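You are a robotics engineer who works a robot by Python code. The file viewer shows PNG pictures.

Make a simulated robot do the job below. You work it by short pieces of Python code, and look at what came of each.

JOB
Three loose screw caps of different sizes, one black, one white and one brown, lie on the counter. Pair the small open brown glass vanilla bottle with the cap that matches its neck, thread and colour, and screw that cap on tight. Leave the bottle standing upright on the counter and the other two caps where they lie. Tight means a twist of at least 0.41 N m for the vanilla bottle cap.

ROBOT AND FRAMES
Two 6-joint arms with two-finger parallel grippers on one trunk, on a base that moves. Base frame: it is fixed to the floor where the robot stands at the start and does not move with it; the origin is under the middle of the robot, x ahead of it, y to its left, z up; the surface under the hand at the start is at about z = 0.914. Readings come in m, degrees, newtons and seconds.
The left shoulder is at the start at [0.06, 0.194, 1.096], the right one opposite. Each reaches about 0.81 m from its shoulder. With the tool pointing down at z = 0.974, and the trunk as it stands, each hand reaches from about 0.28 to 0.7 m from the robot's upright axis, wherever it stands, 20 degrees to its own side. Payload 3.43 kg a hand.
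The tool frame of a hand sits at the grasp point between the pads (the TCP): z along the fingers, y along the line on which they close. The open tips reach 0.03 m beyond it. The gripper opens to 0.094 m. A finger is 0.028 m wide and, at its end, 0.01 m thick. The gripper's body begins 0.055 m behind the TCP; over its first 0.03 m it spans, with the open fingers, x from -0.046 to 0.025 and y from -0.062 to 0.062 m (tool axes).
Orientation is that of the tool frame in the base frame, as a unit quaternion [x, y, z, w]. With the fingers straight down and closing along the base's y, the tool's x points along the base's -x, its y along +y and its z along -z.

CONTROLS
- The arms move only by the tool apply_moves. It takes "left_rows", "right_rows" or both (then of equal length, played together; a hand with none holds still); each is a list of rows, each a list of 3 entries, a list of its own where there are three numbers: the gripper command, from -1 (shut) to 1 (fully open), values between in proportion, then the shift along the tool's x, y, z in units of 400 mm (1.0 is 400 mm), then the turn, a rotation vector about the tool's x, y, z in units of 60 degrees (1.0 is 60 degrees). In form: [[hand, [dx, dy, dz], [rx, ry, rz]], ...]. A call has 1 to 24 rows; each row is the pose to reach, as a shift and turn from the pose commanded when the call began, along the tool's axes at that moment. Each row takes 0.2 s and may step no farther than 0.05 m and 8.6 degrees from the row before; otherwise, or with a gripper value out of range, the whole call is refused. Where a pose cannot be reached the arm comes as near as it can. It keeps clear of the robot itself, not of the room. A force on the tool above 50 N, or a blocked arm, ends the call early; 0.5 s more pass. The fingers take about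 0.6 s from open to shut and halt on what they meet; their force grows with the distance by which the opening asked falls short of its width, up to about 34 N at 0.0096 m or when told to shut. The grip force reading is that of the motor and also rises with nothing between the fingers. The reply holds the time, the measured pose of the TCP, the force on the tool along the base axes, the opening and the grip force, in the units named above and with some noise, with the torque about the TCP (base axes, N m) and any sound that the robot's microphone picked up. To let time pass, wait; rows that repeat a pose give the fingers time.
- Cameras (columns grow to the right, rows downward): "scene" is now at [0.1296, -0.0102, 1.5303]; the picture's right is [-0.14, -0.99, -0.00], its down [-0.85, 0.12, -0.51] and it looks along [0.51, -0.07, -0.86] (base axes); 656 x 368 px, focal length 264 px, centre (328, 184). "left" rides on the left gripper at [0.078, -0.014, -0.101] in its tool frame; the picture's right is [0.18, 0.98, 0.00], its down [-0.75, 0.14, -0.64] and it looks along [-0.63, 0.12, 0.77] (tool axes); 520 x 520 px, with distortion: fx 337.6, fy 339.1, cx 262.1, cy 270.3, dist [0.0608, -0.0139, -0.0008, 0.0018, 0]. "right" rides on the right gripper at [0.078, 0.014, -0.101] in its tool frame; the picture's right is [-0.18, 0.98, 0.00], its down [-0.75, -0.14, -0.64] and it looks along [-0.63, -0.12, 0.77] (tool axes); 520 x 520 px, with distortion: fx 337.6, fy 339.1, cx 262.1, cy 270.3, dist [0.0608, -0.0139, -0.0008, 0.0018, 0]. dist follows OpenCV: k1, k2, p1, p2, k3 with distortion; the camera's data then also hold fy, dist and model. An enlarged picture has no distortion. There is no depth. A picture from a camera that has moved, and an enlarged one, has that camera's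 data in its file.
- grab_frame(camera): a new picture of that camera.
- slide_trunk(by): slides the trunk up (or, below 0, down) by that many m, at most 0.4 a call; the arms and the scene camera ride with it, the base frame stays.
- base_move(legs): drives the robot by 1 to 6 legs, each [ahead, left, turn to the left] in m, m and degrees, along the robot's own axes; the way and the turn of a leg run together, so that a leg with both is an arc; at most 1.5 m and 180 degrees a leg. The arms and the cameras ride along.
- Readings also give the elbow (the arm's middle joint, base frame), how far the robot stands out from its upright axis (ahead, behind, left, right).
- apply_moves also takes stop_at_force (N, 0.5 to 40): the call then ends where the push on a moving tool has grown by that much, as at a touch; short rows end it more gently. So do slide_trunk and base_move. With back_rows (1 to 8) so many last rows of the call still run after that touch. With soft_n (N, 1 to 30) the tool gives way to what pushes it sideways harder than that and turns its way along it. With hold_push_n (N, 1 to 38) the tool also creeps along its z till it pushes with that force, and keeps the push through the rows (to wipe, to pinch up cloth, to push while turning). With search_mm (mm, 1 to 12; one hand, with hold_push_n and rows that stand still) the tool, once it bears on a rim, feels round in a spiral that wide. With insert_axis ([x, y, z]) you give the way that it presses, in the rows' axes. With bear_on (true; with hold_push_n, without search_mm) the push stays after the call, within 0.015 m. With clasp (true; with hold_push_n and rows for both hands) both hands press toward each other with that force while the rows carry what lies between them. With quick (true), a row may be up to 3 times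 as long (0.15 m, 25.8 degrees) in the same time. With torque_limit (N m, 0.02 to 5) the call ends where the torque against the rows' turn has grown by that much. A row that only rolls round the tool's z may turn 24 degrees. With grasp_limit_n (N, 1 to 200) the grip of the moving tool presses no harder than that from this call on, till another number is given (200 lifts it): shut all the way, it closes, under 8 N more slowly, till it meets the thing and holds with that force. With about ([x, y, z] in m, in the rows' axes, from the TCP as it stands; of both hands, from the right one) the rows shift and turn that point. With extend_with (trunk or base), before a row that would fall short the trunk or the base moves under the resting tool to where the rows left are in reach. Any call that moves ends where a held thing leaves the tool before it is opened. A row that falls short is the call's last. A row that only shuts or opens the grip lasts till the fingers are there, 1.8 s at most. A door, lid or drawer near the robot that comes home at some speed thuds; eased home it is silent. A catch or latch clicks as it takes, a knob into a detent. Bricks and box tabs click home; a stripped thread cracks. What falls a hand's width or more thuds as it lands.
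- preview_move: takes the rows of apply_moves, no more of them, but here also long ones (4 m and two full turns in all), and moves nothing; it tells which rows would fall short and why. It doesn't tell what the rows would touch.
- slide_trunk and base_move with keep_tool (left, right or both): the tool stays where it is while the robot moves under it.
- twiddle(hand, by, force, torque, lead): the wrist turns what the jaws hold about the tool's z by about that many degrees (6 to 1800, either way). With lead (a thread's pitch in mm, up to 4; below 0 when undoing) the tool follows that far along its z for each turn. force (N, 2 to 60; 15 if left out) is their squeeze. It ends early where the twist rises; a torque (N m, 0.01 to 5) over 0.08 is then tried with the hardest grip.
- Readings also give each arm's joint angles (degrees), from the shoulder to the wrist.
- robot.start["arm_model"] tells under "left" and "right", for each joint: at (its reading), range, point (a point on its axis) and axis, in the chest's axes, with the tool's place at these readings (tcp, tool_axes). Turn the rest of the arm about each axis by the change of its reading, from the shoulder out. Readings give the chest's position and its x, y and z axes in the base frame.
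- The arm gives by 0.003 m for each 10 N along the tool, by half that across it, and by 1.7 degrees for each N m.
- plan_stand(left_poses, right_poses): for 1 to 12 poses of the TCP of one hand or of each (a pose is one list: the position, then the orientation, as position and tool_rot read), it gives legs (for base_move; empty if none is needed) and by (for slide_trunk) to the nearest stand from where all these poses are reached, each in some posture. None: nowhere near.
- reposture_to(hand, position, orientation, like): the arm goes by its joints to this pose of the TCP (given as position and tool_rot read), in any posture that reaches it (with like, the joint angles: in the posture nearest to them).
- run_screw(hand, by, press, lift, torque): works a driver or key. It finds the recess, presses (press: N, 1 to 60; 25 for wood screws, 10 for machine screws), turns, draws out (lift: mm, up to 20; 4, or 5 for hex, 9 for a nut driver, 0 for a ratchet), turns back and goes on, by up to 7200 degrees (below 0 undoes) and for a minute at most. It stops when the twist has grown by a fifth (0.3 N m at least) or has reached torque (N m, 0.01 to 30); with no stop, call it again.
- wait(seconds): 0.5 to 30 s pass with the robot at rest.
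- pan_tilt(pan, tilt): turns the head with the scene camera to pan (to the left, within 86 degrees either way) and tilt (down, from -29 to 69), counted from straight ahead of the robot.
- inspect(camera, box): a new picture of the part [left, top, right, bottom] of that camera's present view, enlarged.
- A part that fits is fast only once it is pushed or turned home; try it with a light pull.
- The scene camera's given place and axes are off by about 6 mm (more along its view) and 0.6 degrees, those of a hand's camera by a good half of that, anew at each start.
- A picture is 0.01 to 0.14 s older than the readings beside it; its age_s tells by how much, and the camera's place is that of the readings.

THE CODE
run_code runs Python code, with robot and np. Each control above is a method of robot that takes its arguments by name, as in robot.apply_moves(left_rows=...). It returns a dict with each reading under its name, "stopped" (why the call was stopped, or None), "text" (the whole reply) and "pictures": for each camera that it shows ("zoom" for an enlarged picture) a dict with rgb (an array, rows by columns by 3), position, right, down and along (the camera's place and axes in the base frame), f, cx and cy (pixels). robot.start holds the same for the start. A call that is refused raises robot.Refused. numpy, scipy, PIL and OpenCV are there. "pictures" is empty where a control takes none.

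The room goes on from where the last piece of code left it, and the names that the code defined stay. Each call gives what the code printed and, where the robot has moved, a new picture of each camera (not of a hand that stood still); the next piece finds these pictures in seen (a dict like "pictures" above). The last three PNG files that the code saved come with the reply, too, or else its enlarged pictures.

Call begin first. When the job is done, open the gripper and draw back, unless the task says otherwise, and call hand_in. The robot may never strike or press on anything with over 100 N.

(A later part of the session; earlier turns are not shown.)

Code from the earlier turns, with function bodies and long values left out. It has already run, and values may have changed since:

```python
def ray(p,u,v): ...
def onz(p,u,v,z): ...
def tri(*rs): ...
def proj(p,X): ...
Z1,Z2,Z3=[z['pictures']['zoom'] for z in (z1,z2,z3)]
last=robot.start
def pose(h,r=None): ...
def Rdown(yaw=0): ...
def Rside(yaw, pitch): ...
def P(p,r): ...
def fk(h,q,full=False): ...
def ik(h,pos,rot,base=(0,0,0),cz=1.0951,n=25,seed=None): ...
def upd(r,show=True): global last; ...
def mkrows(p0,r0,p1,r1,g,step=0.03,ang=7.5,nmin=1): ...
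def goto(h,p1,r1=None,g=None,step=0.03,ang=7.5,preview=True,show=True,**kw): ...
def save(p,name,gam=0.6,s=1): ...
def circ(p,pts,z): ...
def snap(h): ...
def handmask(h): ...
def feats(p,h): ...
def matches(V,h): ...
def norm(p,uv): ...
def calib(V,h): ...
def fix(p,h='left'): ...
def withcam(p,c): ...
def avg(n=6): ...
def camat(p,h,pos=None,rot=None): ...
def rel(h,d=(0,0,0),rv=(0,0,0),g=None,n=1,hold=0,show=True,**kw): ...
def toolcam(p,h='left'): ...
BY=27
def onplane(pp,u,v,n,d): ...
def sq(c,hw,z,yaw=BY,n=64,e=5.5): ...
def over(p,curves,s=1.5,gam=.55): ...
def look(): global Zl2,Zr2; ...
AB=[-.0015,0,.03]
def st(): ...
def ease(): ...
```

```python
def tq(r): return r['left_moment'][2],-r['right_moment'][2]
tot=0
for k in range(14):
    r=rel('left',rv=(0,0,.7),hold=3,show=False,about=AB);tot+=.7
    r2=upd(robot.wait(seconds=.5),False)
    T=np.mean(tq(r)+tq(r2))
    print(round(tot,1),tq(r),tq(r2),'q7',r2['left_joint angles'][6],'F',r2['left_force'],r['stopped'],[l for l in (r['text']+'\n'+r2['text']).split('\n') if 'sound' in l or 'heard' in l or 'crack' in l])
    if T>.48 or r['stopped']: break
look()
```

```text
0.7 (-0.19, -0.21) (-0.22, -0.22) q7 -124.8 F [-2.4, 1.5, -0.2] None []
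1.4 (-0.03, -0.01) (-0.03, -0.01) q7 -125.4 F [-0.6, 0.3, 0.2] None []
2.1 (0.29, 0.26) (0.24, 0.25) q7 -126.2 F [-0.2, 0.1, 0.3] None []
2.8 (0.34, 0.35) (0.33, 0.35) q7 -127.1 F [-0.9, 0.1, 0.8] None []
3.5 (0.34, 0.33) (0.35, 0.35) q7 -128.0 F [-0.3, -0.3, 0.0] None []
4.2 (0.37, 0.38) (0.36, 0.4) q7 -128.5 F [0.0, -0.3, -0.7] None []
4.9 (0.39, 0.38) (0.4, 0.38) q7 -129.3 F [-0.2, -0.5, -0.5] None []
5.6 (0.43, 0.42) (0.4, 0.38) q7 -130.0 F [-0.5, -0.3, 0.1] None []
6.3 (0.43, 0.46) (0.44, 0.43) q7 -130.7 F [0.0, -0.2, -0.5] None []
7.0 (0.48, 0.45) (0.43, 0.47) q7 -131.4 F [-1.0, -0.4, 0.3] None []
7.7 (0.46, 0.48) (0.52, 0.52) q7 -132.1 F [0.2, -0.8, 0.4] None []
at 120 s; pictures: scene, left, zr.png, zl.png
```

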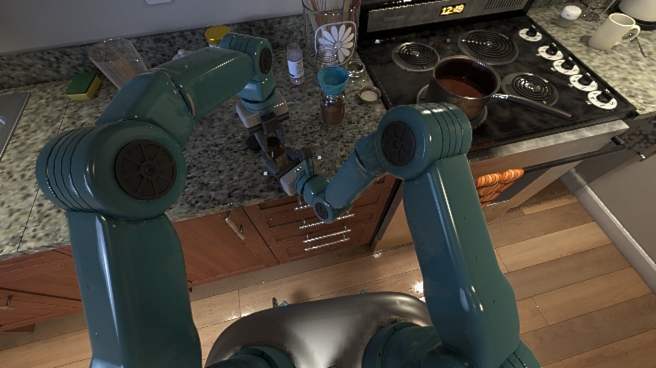

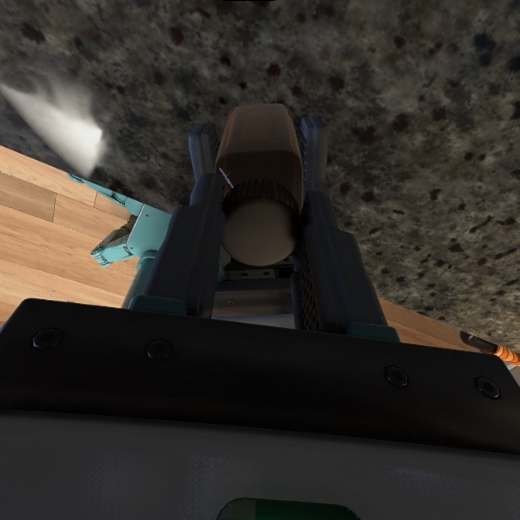

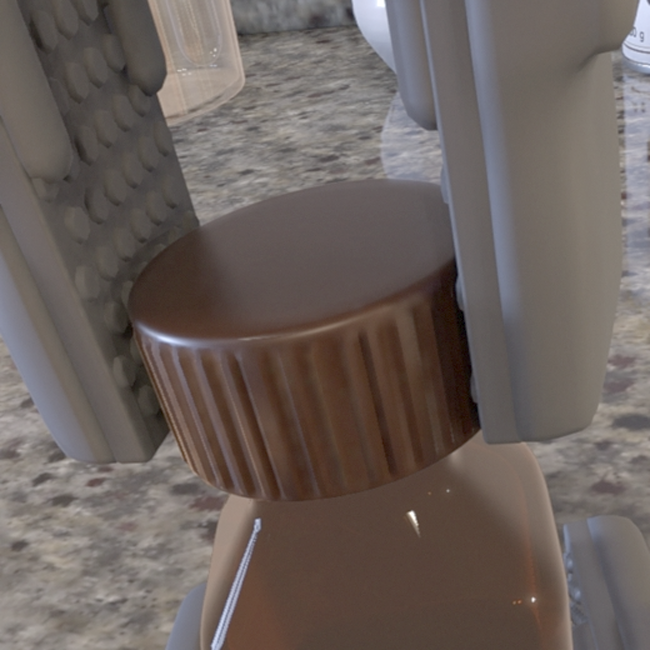

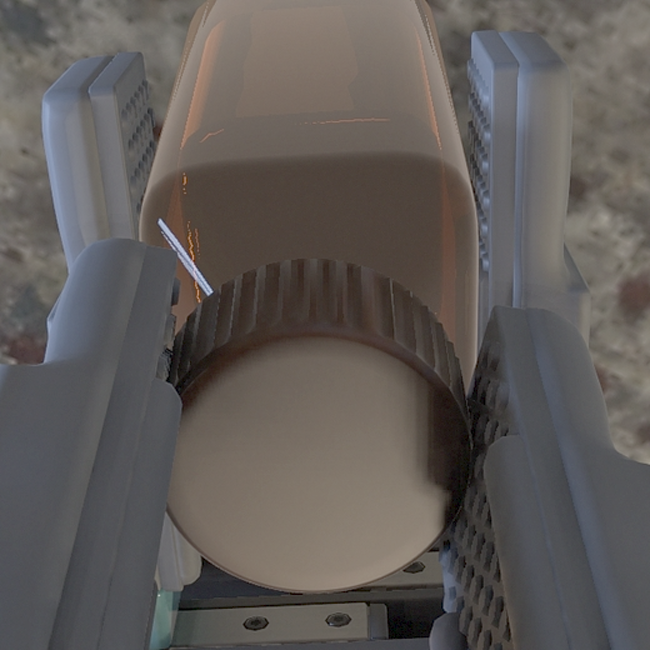

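```python
for k in range(2):
    r=rel('left',rv=(0,0,.7),hold=3,show=False,about=AB);print(tq(r),r['stopped'])
rs=[robot.wait(seconds=.5) for _ in range(5)];upd(rs[-1]);print('mean twist',np.mean([tq(r) for r in rs],0))
print(r['text'])
```

```text
(0.51, 0.52) None
(0.53, 0.48) None
stopped: None t 124.7
left [0.5623, 0.0249, 1.0413] [0.995, 0.095, -0.002, 0.002] F [-0.2, 0.1, 0.3] M [0.0, 0.06, 0.48] w 0.0326 g 33.4 q [-18.2, 47.3, 0.0, 68.6, -19.8, 71.7, -133.4]
right [0.553, 0.0207, 0.9634] [0.736, 0.168, 0.64, -0.146] F [0.2, 0.6, 0.4] M [-0.06, -0.02, -0.49] w 0.0457 g 33.3 q [-17.0, 59.4, 0.0, 117.6, -14.8, -67.9, 163.6]
  | robot x, y, heading: [-0.002, 0.0522, -10.0]
mean twist [0.504 0.5  ]
time_s: 122.1
left_position: [0.5623, 0.025, 1.0413]
left_tool_rot: [0.995, 0.095, -0.002, 0.002]
left_force: [-0.7, -0.1, 0.3]
left_mean force: [-0.17, -1.15, -0.42]
left_moment: [-0.01, -0.03, 0.53]
left_grip_width: 0.0326
left_finger_force: 33.0
left_joint angles: [-18.2, 47.3, 0.0, 68.6, -19.8, 71.7, -133.4]
left_elbow: [0.3301, 0.1769, 1.3009]
right_position: [0.5529, 0.0207, 0.9634]
right_tool_rot: [0.736, 0.168, 0.64, -0.146]
right_force: [0.4, 1.0, -0.1]
right_mean force: [-0.19, 1.05, 0.17]
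right_moment: [-0.01, -0.01, -0.48]
right_grip_width: 0.0457
right_finger_force: 33.1
right_joint angles: [-17.0, 59.4, 0.0, 117.6, -14.8, -67.9, 163.6]
right_elbow: [0.3082, -0.1653, 1.2497]
left joints allow a turn about the tool's z of: [30.0, -300.0]
trunk travel left (down, up): [-0.525, 0.065]
robot x, y, heading: [-0.002, 0.0522, -10.0]
stands out: [0.654, 0.309, 0.355, 0.355]
chest position: [-0.0013, 0.0498, 1.0956]
chest axes: [[0.985, -0.1728, 0.0], [0.1728, 0.985, 0.0], [0.0, 0.0, 1.0]]
head pan, tilt: [-8.3, 59.1]
at 125 s; pictures: scene
```

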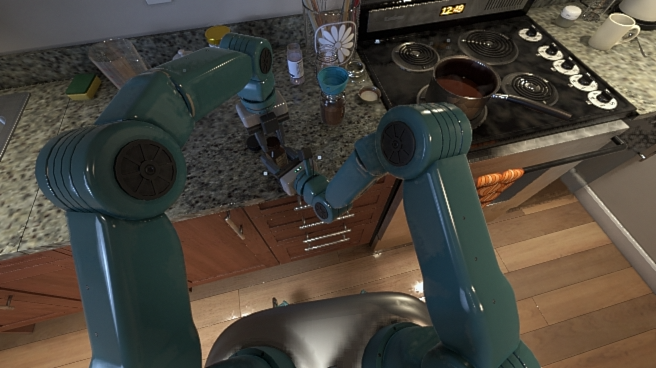

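```python
rel('left',g=0.15,hold=4)
rel('left',(0,0,-.08),n=8,hold=1,stop_at_force=4)
Zr2=robot.inspect(camera='right',box=[120,0,340,220])['pictures']['zoom'];save(Zr2,'zr.png',.6,1.25)
```

```text
stopped: None t 126.0
left [0.5616, 0.0262, 1.0398] [0.995, 0.095, -0.002, 0.002] F [-0.7, 0.4, -0.5] M [0.0, 0.02, 0.0] w 0.054 g 0.1 q [-18.1, 47.2, 0.0, 68.6, -19.8, 71.7, -133.5]
right [0.5528, 0.0208, 0.9634] [0.734, 0.173, 0.639, -0.151] F [-0.5, -0.2, 0.0] M [0.09, 0.01, 0.01] w 0.0457 g 33.3 q [-16.5, 59.3, 0.0, 117.4, -16.3, -67.5, 164.1]
  | left joints allow a turn about the tool's z of: [30.0, -300.0]
  | robot x, y, heading: [-0.002, 0.0522, -10.0]
stopped: None t 129.7
left [0.5611, 0.0252, 1.1199] [0.995, 0.095, -0.002, 0.002] F [0.3, 0.8, -0.2] M [0.02, -0.02, 0.03] w 0.054 g 0.1 q [-21.0, 45.8, 0.0, 56.0, -18.5, 85.9, -135.6]
right [0.5528, 0.0207, 0.9634] [0.734, 0.173, 0.639, -0.152] F [-0.3, 0.2, -0.9] M [0.07, 0.01, 0.01] w 0.0457 g 32.7 q [-16.5, 59.3, 0.0, 117.4, -16.3, -67.5, 164.0]
  | left joints allow a turn about the tool's z of: [30.0, -300.0]
  | robot x, y, heading: [-0.002, 0.0522, -10.0]
at 130 s; pictures: scene, left, zr.png
```

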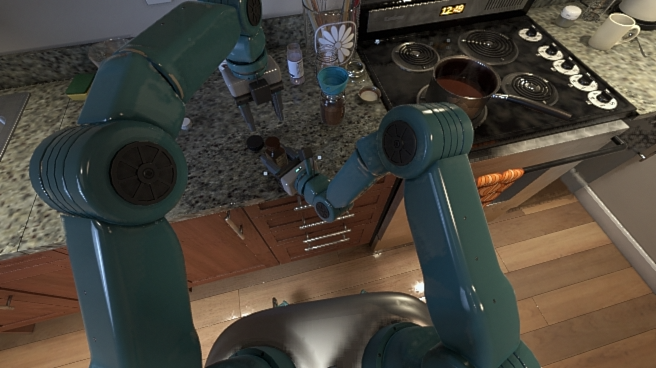

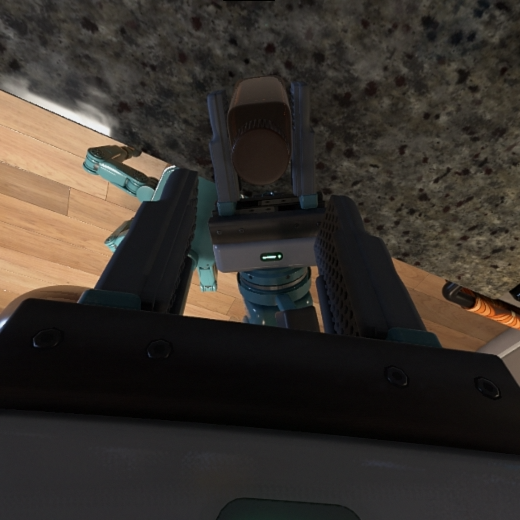

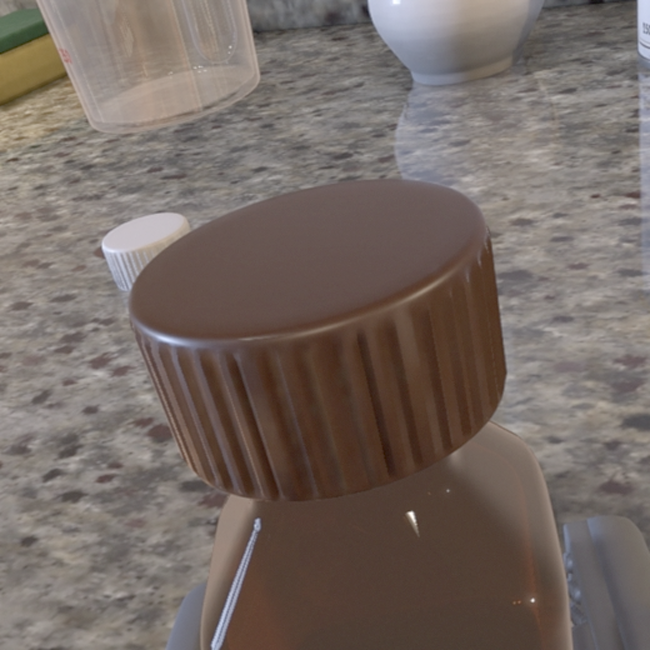

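```python
goto('left',[.50,.20,1.17],Rdown(-60),g=1.0,show=False);print(last['stopped'])
rel('right',g=2*.050/.094-1,hold=4,show=False)
rel('right',g=0.8,hold=4,show=False)
rel('right',(0,0,-.08),n=8,hold=1,stop_at_force=4,show=False);print(last['stopped'])
p0,r0=pose('right')
goto('right',p0+[-.01,-.005,.05],Rside(BY,10),g=1.0,step=.02)
Zf=robot.inspect(camera='right',box=[150,60,380,290])['pictures']['zoom'];save(Zf,'zf.png',.6,1.25)
Zs=robot.inspect(camera='scene',box=[150,60,390,200])['pictures']['zoom'];save(Zs,'zs.png',.6,1.5)
```

```text
None
None
preview: every row is in reach
stopped: None t 140.6
left [0.5006, 0.2017, 1.1708] [0.502, 0.865, -0.001, 0.002] F [0.5, 0.5, -0.2] M [0.0, 0.02, -0.01] w 0.0939 g 0.0 q [-7.9, 17.5, 0.0, 82.9, -19.9, 82.6, -39.3]
right [0.4729, -0.0177, 1.024] [0.746, 0.179, 0.624, -0.15] F [-0.2, 0.0, -0.2] M [0.01, 0.0, -0.01] w 0.0942 g 0.1 q [-15.2, 41.1, 0.0, 139.6, -16.9, -69.1, 162.7]
  | right joints allow a turn about the tool's z of: [10.0, -330.0]
  | robot x, y, heading: [-0.002, 0.0522, -10.0]
at 141 s; pictures: scene, right, left, zf.png, zs.png
```

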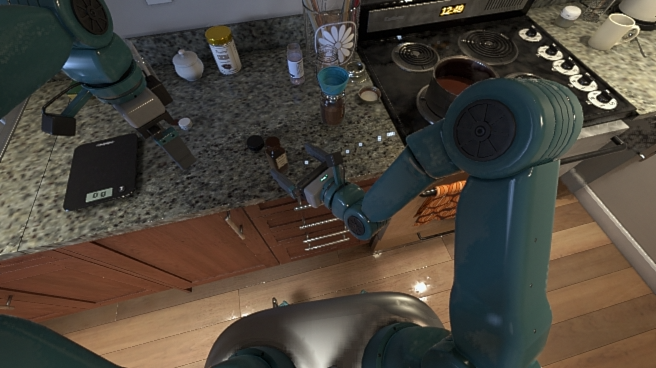

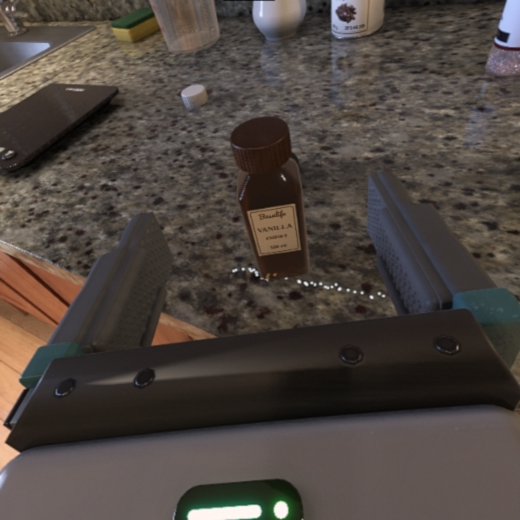

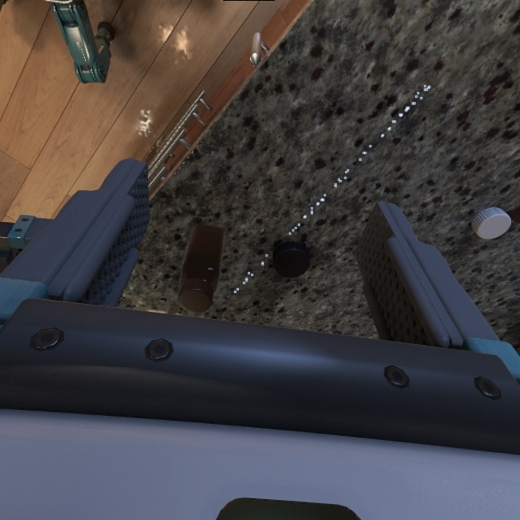

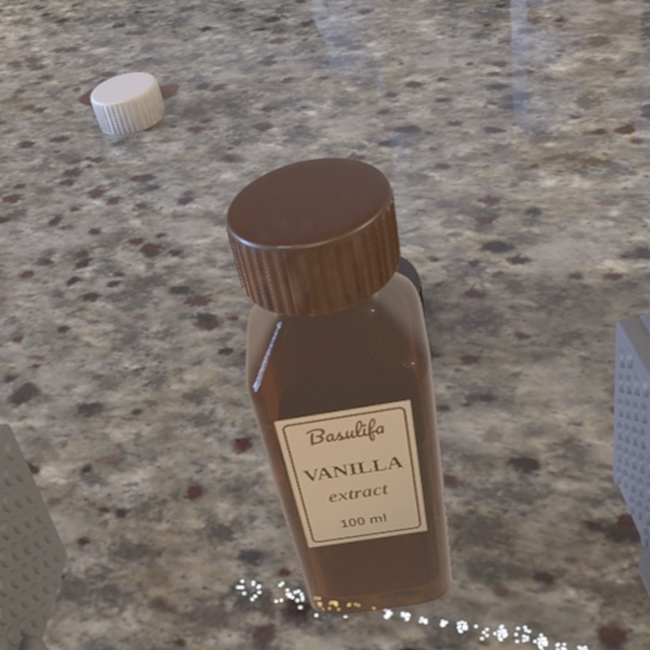

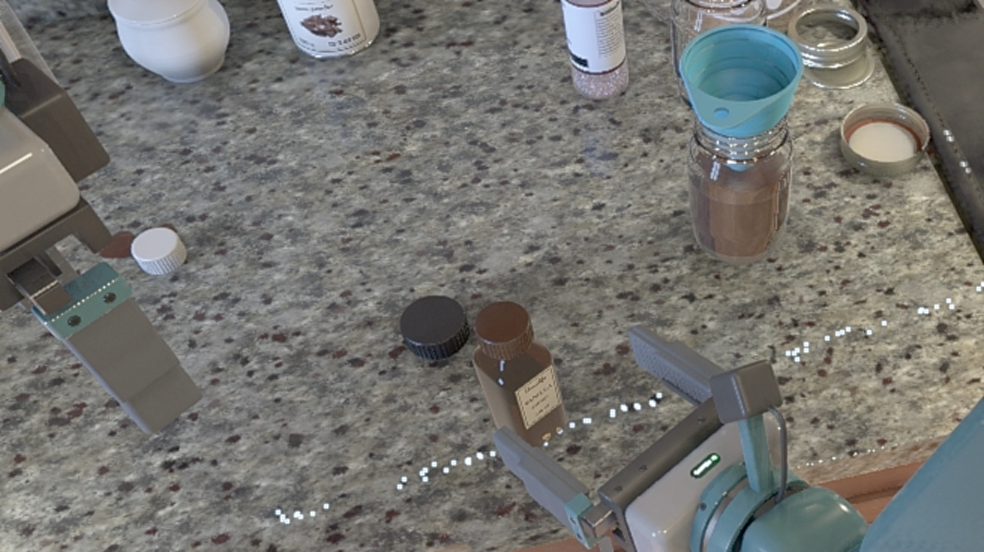

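```python
p0,r0=pose('right')
goto('right',p0+[-.015,-.04,.11],Rside(BY,30),step=.02)
print('black now',onz(Zs,434/1.5,319/1.5,.93),'start',onz(Z1,409,167,.93))
print('white now',onz(Zs,156/1.5,244/1.5,.93),'start',onz(Z1,179.5,66,.93))
upd(robot.wait(seconds=2),False)
```

```text
preview: every row is in reach
stopped: None t 142.4
left [0.5001, 0.2014, 1.1701] [0.502, 0.865, -0.001, 0.002] F [-0.6, -0.2, -0.1] M [-0.05, 0.0, -0.04] w 0.0939 g 0.0 q [-7.9, 17.5, 0.0, 82.9, -19.9, 82.6, -39.3]
right [0.4581, -0.0586, 1.1345] [0.841, 0.203, 0.488, -0.117] F [0.3, -0.7, -0.7] M [0.01, -0.02, 0.03] w 0.0942 g 0.1 q [-21.2, 9.2, 0.0, 132.2, -13.6, -11.5, 169.9]
  | right joints allow a turn about the tool's z of: [0.0, -340.0]
  | robot x, y, heading: [-0.002, 0.0522, -10.0]
black now [0.6726 0.0618 0.93  ] start [0.6744 0.0638 0.93  ]
white now [0.8164 0.2551 0.93  ] start [0.8192 0.2564 0.93  ]
at 144 s; pictures: scene, right
```

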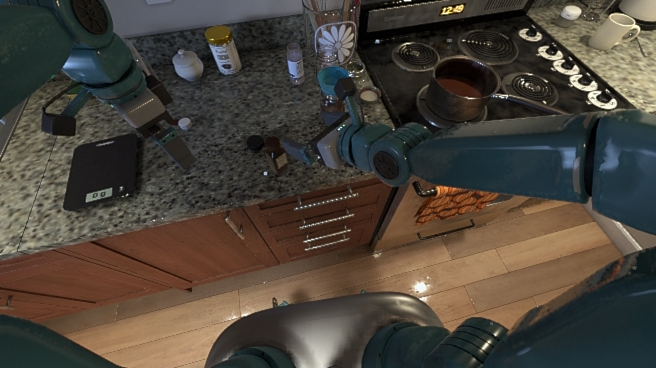

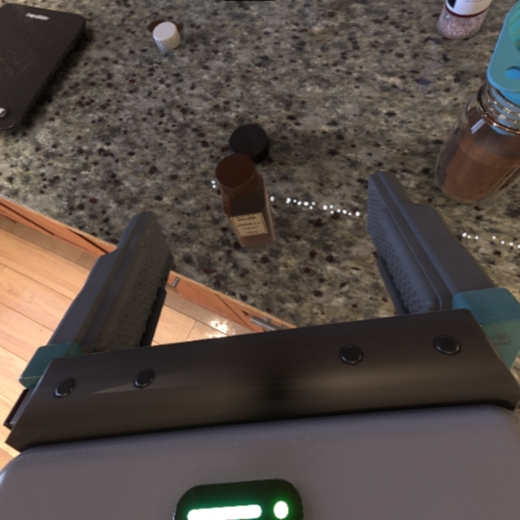

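Request:
hand_in()

```text
Handed in.
```

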